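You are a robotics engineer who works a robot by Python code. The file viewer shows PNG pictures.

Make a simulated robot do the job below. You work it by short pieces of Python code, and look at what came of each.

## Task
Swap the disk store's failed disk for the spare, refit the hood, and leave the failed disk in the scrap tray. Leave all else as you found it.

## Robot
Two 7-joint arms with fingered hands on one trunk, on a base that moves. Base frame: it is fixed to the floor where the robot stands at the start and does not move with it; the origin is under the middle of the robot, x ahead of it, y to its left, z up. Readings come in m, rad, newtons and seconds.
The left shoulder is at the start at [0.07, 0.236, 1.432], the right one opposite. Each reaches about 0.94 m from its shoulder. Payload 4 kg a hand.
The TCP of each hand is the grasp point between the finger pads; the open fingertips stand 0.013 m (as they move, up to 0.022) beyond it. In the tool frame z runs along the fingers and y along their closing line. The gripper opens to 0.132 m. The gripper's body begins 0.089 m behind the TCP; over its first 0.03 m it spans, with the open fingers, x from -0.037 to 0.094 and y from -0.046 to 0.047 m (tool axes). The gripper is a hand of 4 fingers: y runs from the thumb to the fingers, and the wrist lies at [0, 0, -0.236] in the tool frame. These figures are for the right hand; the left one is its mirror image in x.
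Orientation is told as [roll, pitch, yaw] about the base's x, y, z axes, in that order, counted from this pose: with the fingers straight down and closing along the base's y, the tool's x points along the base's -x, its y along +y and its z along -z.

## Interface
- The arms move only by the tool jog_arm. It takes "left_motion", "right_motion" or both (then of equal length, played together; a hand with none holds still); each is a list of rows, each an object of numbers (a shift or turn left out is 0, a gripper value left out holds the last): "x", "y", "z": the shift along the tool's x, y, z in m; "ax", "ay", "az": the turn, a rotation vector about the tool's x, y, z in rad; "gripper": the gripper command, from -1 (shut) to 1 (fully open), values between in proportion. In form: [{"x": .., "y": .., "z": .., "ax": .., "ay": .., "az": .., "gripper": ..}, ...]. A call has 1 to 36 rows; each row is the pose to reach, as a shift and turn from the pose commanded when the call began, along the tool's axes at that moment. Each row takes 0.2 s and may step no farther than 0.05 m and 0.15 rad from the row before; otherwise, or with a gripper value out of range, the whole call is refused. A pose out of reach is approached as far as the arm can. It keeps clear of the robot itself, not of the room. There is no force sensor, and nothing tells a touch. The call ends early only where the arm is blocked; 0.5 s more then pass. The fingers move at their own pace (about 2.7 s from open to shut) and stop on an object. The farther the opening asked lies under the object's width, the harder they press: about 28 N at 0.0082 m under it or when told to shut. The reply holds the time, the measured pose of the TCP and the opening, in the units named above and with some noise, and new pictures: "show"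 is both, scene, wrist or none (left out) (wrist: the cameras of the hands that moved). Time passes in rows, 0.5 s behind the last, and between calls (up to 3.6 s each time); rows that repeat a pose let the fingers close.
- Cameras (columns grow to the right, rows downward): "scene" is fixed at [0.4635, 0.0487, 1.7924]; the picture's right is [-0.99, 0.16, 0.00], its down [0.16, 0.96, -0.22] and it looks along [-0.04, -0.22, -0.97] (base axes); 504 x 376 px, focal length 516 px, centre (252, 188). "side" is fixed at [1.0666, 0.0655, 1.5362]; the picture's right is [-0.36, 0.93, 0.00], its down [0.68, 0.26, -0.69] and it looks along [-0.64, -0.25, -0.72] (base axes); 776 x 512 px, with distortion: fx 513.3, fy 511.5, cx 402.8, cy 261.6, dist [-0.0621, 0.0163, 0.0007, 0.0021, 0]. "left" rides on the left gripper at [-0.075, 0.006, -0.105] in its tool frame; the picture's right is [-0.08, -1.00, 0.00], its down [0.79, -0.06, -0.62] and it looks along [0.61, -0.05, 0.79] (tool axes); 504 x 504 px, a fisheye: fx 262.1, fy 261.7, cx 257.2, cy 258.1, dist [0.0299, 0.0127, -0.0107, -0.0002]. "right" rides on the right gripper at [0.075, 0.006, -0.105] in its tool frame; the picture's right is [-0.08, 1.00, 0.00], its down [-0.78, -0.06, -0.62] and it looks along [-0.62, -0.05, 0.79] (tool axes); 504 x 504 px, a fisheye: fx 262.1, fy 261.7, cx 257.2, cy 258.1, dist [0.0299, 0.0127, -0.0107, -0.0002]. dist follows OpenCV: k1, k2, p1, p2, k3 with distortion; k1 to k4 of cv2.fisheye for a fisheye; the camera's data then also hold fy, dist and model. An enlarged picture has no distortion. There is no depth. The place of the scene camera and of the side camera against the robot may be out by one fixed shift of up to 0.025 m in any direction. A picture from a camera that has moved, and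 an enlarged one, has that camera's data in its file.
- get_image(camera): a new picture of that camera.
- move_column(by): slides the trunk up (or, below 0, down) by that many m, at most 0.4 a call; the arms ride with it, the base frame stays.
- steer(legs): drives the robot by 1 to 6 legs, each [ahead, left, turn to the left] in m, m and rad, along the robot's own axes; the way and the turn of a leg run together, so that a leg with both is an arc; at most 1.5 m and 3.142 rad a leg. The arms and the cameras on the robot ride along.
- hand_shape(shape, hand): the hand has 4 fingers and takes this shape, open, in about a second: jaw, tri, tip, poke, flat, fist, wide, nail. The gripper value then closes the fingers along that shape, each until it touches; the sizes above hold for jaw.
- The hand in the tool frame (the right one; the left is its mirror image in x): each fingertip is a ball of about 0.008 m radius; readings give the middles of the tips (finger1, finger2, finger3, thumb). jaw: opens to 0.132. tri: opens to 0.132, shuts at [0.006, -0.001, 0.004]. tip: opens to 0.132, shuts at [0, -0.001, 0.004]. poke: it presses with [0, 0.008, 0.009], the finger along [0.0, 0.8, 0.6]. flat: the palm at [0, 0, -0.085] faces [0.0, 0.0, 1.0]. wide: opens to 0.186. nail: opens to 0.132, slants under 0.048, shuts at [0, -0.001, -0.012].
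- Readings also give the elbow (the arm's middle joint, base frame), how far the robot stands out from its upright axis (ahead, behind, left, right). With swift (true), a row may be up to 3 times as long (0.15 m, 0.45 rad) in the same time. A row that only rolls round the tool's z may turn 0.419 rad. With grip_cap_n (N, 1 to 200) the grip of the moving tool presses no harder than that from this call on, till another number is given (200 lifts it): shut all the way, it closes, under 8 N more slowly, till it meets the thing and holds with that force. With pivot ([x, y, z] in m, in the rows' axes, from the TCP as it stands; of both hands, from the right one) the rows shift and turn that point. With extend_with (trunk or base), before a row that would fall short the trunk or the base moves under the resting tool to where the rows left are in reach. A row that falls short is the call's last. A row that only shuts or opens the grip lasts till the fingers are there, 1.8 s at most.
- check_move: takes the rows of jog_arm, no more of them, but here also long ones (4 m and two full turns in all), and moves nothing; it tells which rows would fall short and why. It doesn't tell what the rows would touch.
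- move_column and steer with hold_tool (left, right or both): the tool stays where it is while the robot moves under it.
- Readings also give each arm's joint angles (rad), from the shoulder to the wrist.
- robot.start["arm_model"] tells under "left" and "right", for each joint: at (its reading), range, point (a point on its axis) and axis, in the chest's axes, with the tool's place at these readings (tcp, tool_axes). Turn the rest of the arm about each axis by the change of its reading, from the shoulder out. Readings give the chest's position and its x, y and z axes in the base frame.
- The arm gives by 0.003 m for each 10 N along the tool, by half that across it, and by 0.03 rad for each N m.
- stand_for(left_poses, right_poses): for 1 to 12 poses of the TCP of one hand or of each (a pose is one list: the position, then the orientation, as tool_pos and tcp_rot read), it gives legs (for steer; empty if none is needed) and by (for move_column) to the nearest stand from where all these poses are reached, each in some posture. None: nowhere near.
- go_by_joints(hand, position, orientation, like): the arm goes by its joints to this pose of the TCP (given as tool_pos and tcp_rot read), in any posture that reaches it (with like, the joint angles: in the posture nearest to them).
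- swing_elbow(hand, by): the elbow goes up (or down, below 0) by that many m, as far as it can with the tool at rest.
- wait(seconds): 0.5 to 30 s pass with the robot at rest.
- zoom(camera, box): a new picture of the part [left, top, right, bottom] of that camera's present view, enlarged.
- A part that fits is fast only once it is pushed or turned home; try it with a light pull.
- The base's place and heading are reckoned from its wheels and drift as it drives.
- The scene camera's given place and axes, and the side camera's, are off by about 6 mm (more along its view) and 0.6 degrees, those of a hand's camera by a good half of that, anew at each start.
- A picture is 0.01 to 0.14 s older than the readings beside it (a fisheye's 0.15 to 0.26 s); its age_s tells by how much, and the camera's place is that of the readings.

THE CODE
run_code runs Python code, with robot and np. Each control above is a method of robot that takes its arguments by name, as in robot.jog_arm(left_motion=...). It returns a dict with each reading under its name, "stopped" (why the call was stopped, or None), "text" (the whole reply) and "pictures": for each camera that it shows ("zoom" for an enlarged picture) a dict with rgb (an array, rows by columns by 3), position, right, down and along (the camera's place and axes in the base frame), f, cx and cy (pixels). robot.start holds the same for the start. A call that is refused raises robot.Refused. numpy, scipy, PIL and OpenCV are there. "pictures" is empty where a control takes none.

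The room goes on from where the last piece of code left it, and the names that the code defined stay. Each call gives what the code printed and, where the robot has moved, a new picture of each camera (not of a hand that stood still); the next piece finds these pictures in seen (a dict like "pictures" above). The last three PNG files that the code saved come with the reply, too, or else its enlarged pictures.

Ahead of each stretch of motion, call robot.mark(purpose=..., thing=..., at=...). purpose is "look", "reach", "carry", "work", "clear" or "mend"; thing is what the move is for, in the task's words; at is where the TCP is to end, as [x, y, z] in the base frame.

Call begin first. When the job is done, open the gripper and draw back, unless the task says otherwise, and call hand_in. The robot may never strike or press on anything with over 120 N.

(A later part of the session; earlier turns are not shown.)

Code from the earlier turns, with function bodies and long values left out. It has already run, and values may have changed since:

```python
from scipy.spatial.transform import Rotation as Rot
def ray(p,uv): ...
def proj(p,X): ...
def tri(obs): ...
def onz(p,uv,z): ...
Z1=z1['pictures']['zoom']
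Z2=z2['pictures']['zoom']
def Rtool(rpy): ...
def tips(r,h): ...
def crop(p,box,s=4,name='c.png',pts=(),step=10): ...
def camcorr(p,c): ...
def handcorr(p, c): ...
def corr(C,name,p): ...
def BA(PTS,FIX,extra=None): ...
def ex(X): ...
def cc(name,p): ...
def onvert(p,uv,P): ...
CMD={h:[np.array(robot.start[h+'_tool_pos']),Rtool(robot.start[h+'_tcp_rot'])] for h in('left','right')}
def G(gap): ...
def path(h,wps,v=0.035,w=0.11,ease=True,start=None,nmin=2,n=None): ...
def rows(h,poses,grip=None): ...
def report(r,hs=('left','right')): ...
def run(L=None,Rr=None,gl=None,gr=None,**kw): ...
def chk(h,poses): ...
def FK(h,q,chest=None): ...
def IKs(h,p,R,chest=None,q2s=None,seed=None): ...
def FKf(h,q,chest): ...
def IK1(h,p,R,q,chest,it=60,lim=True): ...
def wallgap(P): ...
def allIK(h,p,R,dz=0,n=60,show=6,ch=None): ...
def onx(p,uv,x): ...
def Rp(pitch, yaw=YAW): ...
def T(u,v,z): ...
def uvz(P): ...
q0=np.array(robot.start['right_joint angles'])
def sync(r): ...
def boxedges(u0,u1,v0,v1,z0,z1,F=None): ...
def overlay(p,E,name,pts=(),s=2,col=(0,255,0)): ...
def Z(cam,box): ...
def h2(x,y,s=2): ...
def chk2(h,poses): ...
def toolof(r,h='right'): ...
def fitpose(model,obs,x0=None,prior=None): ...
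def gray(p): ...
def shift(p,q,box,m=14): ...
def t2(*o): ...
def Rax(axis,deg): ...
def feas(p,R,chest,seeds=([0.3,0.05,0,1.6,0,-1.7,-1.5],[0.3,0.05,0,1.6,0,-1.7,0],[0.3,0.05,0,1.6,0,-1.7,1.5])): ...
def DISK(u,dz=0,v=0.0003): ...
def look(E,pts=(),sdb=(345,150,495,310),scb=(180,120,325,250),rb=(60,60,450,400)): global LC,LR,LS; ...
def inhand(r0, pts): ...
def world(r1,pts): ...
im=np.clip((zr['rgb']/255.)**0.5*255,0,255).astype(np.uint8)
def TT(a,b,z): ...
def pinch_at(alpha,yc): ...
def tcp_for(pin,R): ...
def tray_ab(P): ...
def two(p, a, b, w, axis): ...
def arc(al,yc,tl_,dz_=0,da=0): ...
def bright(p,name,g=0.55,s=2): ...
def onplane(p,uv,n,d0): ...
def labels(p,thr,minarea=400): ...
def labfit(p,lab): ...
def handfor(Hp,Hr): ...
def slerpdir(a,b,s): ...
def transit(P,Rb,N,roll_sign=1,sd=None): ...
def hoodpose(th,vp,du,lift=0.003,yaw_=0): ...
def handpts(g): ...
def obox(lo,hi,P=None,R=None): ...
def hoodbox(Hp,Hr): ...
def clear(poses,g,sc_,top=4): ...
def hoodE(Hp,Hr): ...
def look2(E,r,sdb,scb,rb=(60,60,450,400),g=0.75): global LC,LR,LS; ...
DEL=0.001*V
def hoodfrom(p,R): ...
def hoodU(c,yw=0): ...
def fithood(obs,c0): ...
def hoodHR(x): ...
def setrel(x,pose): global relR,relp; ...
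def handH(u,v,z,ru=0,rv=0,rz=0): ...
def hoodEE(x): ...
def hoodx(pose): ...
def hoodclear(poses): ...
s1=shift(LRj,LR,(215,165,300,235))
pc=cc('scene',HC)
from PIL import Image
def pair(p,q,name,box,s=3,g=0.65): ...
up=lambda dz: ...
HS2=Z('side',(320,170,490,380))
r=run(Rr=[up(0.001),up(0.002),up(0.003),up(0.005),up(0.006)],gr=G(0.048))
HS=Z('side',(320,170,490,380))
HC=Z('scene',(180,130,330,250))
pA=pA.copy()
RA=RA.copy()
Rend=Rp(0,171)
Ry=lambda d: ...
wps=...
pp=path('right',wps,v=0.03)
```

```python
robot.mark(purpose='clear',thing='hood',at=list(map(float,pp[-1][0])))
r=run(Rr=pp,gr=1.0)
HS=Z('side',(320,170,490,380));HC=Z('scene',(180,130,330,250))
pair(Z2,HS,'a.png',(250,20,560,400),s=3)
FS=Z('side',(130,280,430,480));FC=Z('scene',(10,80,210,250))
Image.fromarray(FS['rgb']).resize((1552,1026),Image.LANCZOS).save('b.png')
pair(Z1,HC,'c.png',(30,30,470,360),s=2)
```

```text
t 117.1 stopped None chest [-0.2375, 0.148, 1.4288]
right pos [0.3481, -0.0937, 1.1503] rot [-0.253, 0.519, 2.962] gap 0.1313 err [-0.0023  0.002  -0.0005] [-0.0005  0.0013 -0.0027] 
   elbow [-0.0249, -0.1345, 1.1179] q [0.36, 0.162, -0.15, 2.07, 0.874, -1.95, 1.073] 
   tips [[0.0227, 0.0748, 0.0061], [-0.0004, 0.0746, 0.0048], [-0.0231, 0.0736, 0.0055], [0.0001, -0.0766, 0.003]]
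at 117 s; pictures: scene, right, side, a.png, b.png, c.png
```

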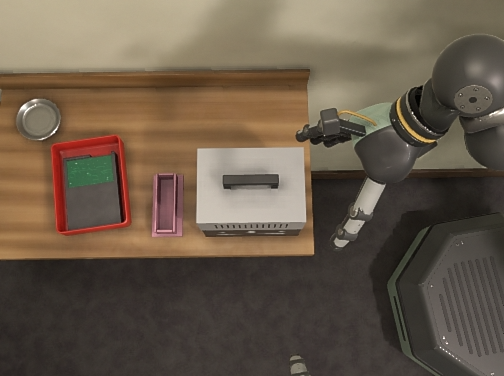

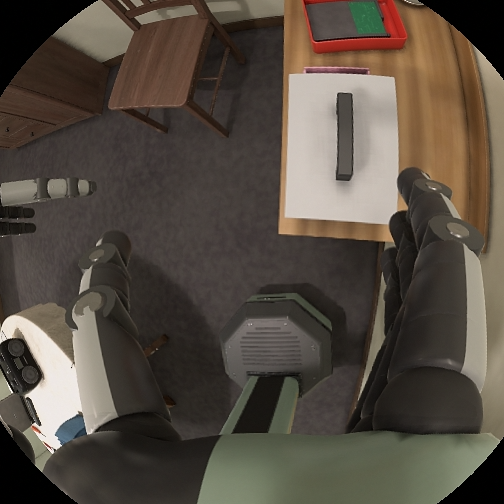

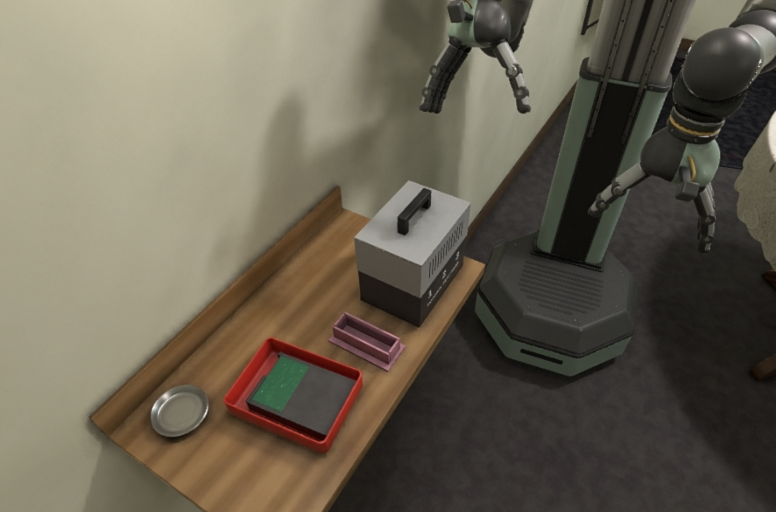

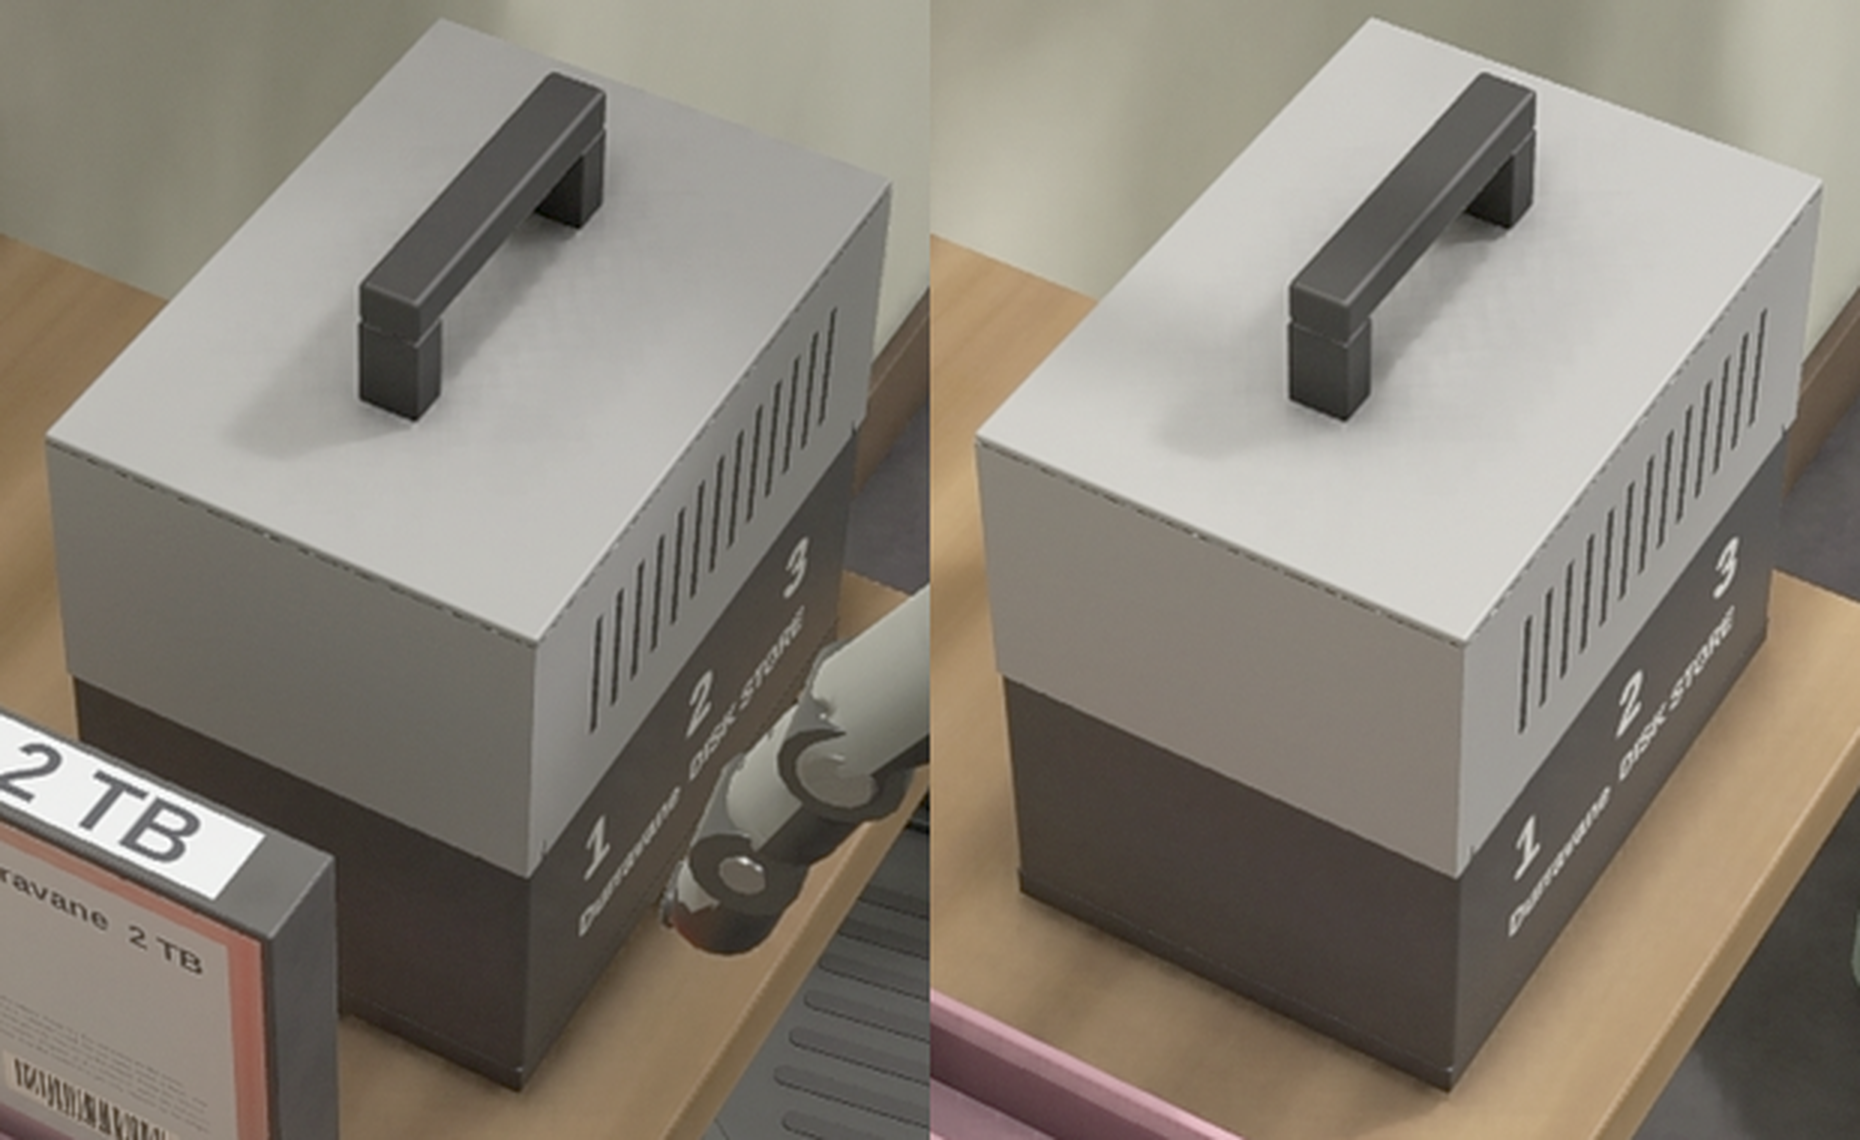

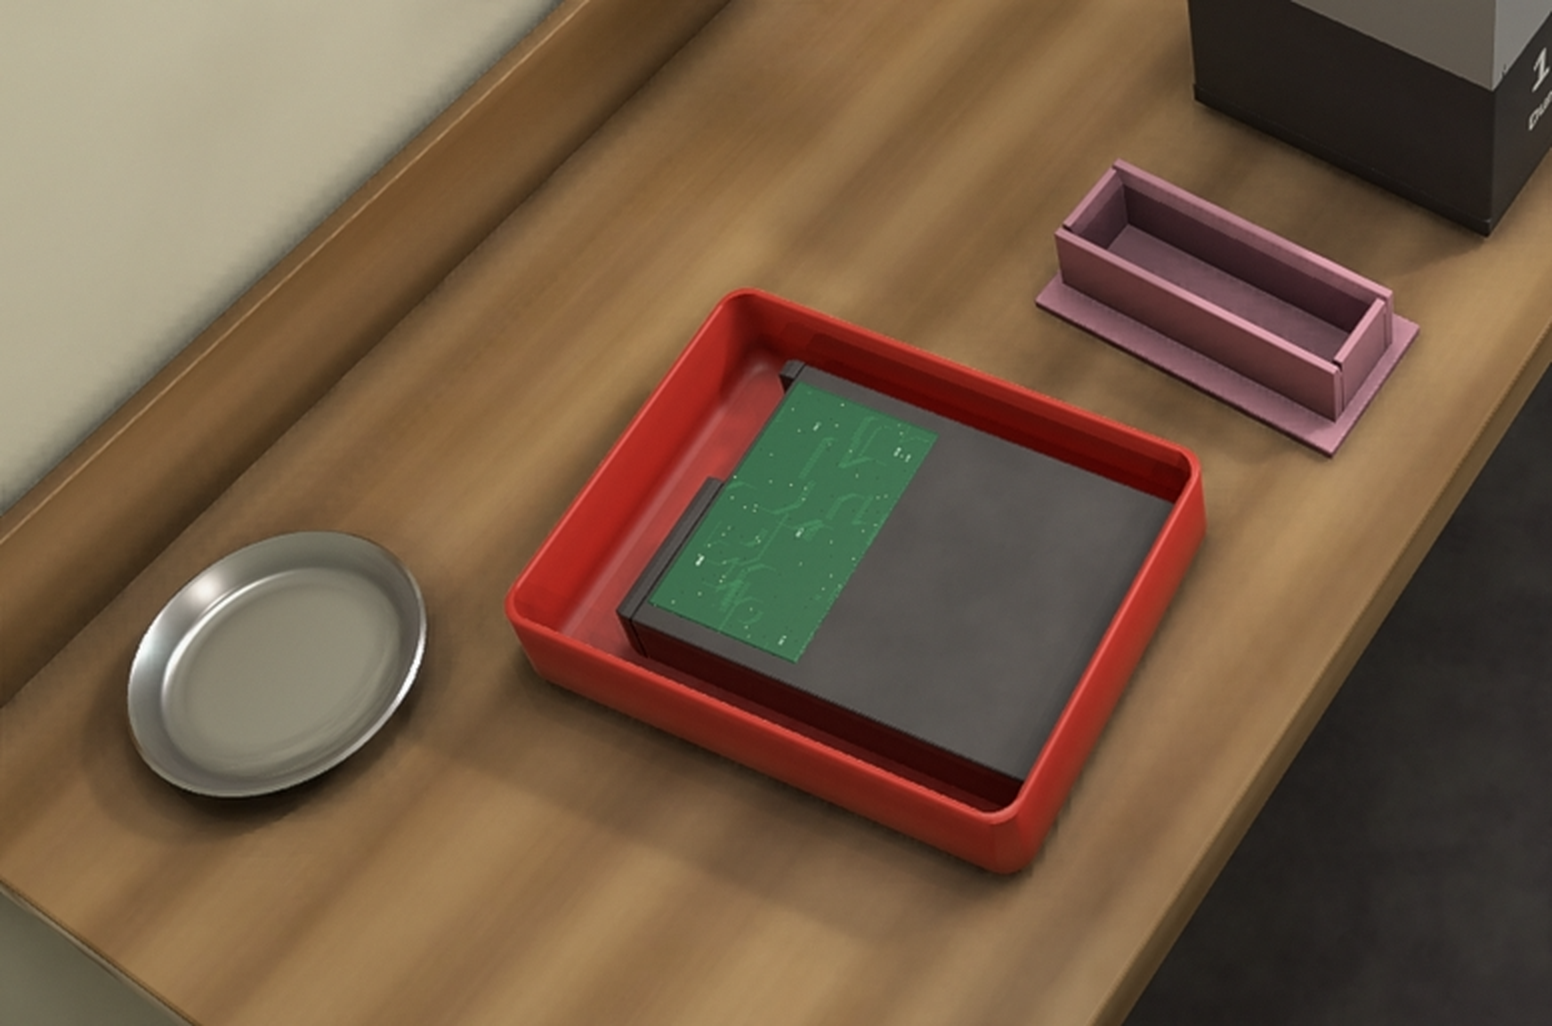

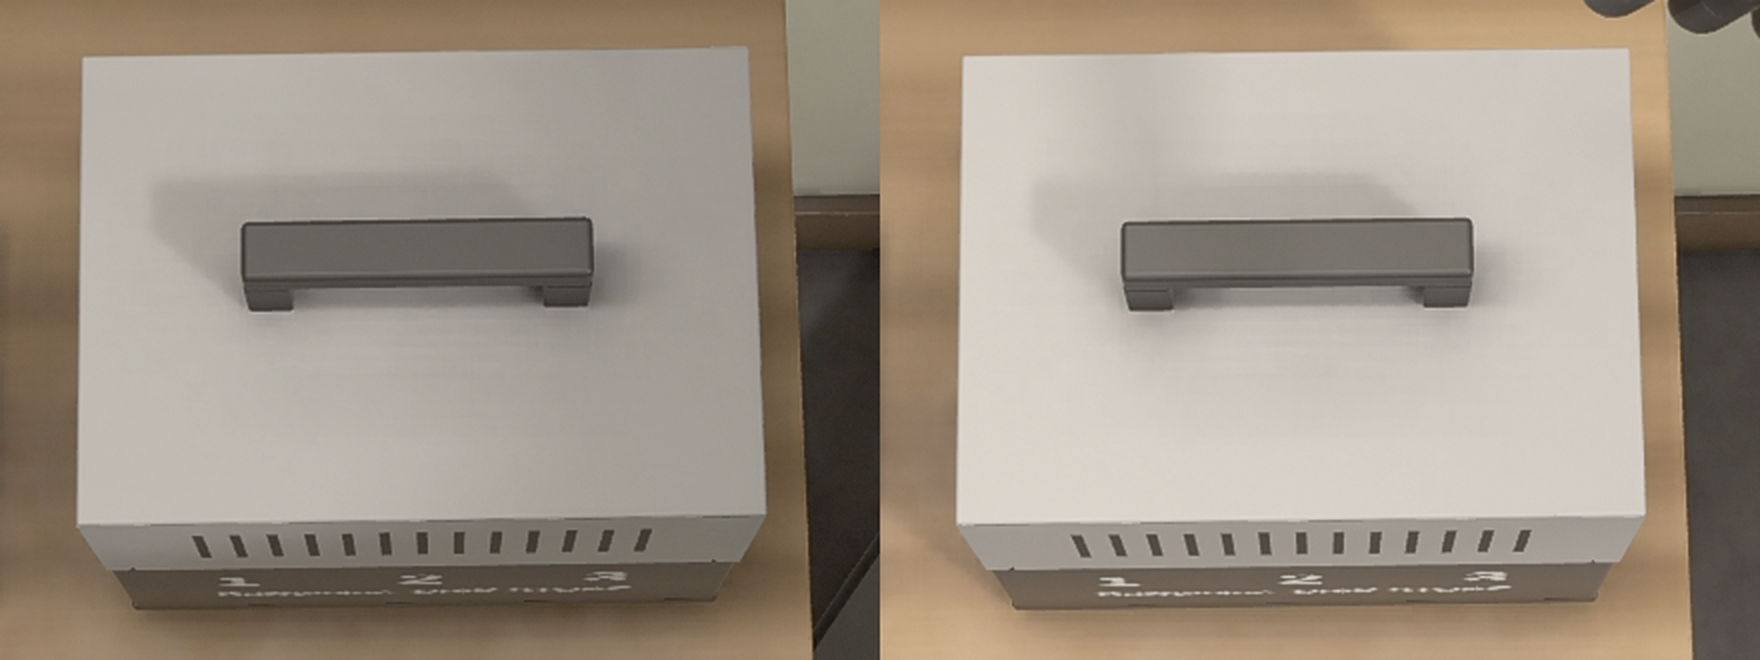

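```python
s0=robot.start['pictures']['scene']['rgb'];s1=robot.get_image('scene')['pictures']['scene']['rgb']
im=np.vstack([s0[60:270,0:340],s1[60:270,0:340]])
Image.fromarray(im).resize((im.shape[1]*3,im.shape[0]*3),Image.LANCZOS).save('a.png')
pc=cc('scene',robot.start['pictures']['scene'])
def redbox(im):
    x=im.astype(int);m=(x[...,0]>120)&(x[...,0]>2.2*x[...,1])&(x[...,0]>2.2*x[...,2]);m[:,150:]=0;m[:100]=0;m[260:]=0
    ys,xs=np.nonzero(m);import cv2
    return cv2.minAreaRect(np.c_[xs,ys].astype(np.float32))
b0,b1=redbox(s0),redbox(s1);print(b0,b1)
q0,q1=onz(pc,b0[0],0.83),onz(pc,b1[0],0.83);print(np.linalg.norm(np.array(q1)-np.array(q0)))
```

```text
Traceback (most recent call last):
  File "code79", line 1, in <module>
    s0=robot.start['pictures']['scene']['rgb'];s1=robot.get_image('scene')['pictures']['scene']['rgb']
                                                  ~~~~~~~~~~~~~~~^^^^^^^^^
TypeError: Robot.__getattr__.<locals>.call() takes 0 positional arguments but 1 was given
at 117 s; pictures: none, as the robot has not moved
```

```python
s0=robot.start['pictures']['scene']['rgb'];s1=robot.get_image(camera='scene')['pictures']['scene']['rgb']
im=np.vstack([s0[60:270,0:340],s1[60:270,0:340]])
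Image.fromarray(im).resize((im.shape[1]*3,im.shape[0]*3),Image.LANCZOS).save('a.png')
pc=cc('scene',robot.start['pictures']['scene'])
import cv2
def redbox(im):
    x=im.astype(int);m=(x[...,0]>120)&(x[...,0]>2.2*x[...,1])&(x[...,0]>2.2*x[...,2]);m[:,150:]=0;m[:100]=0;m[260:]=0
    ys,xs=np.nonzero(m)
    return cv2.minAreaRect(np.c_[xs,ys].astype(np.float32))
b0,b1=redbox(s0),redbox(s1);print(b0,b1)
q0,q1=onz(pc,b0[0],0.83),onz(pc,b1[0],0.83);print(np.linalg.norm(np.array(q1)-np.array(q0)))
```

```text
((89.98112487792969, 196.83277893066406), (93.90338134765625, 73.46871185302734), 83.55839538574219) ((89.3118896484375, 184.61880493164062), (95.02605438232422, 75.12530517578125), 84.2894058227539)
0.024396196713051866
at 117 s; pictures: a.png
```

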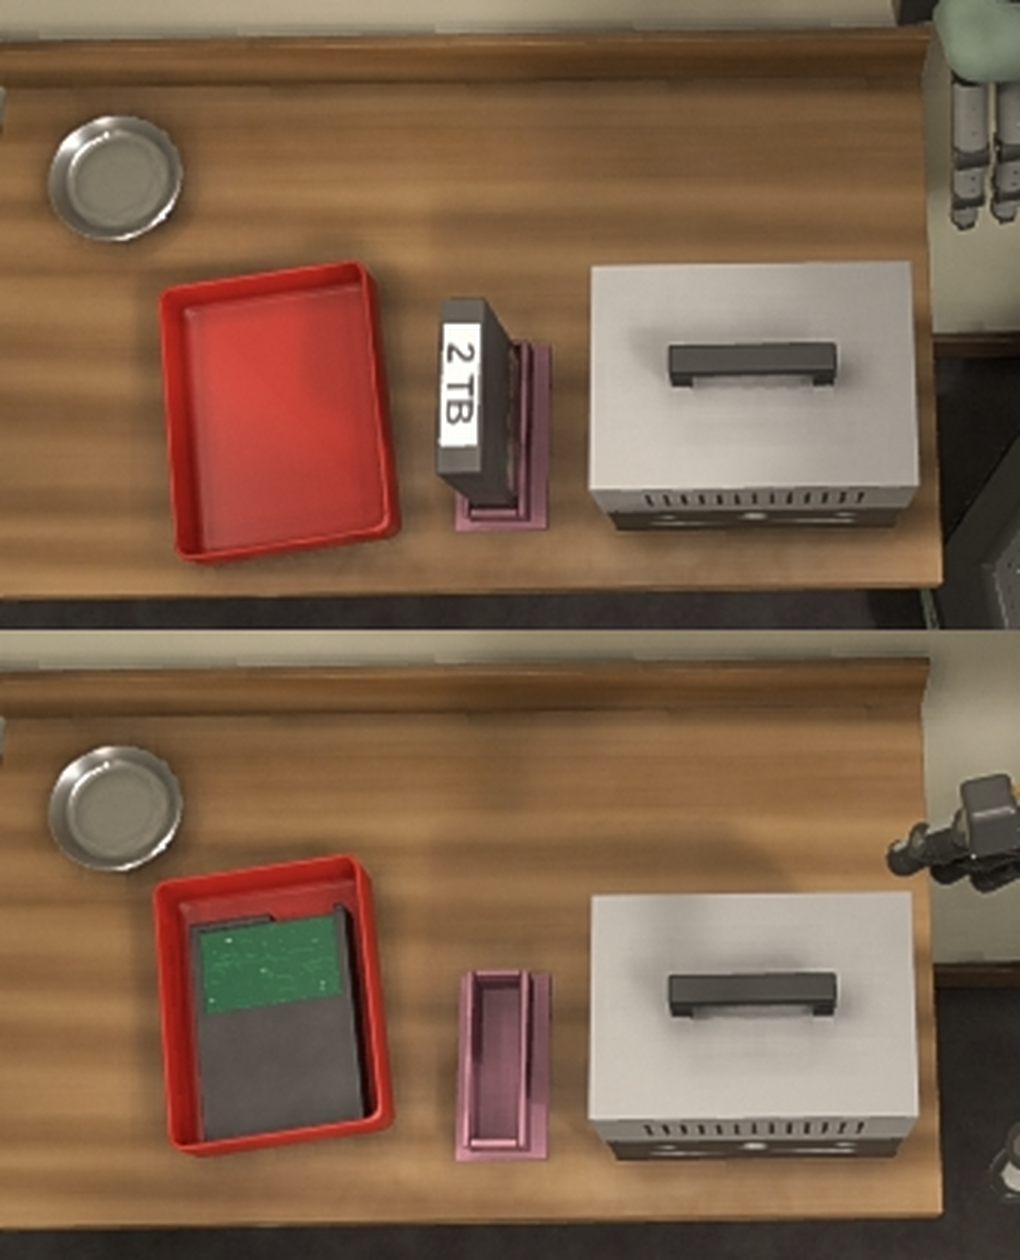

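Request:
hand_in()

```text
Handed in.
```

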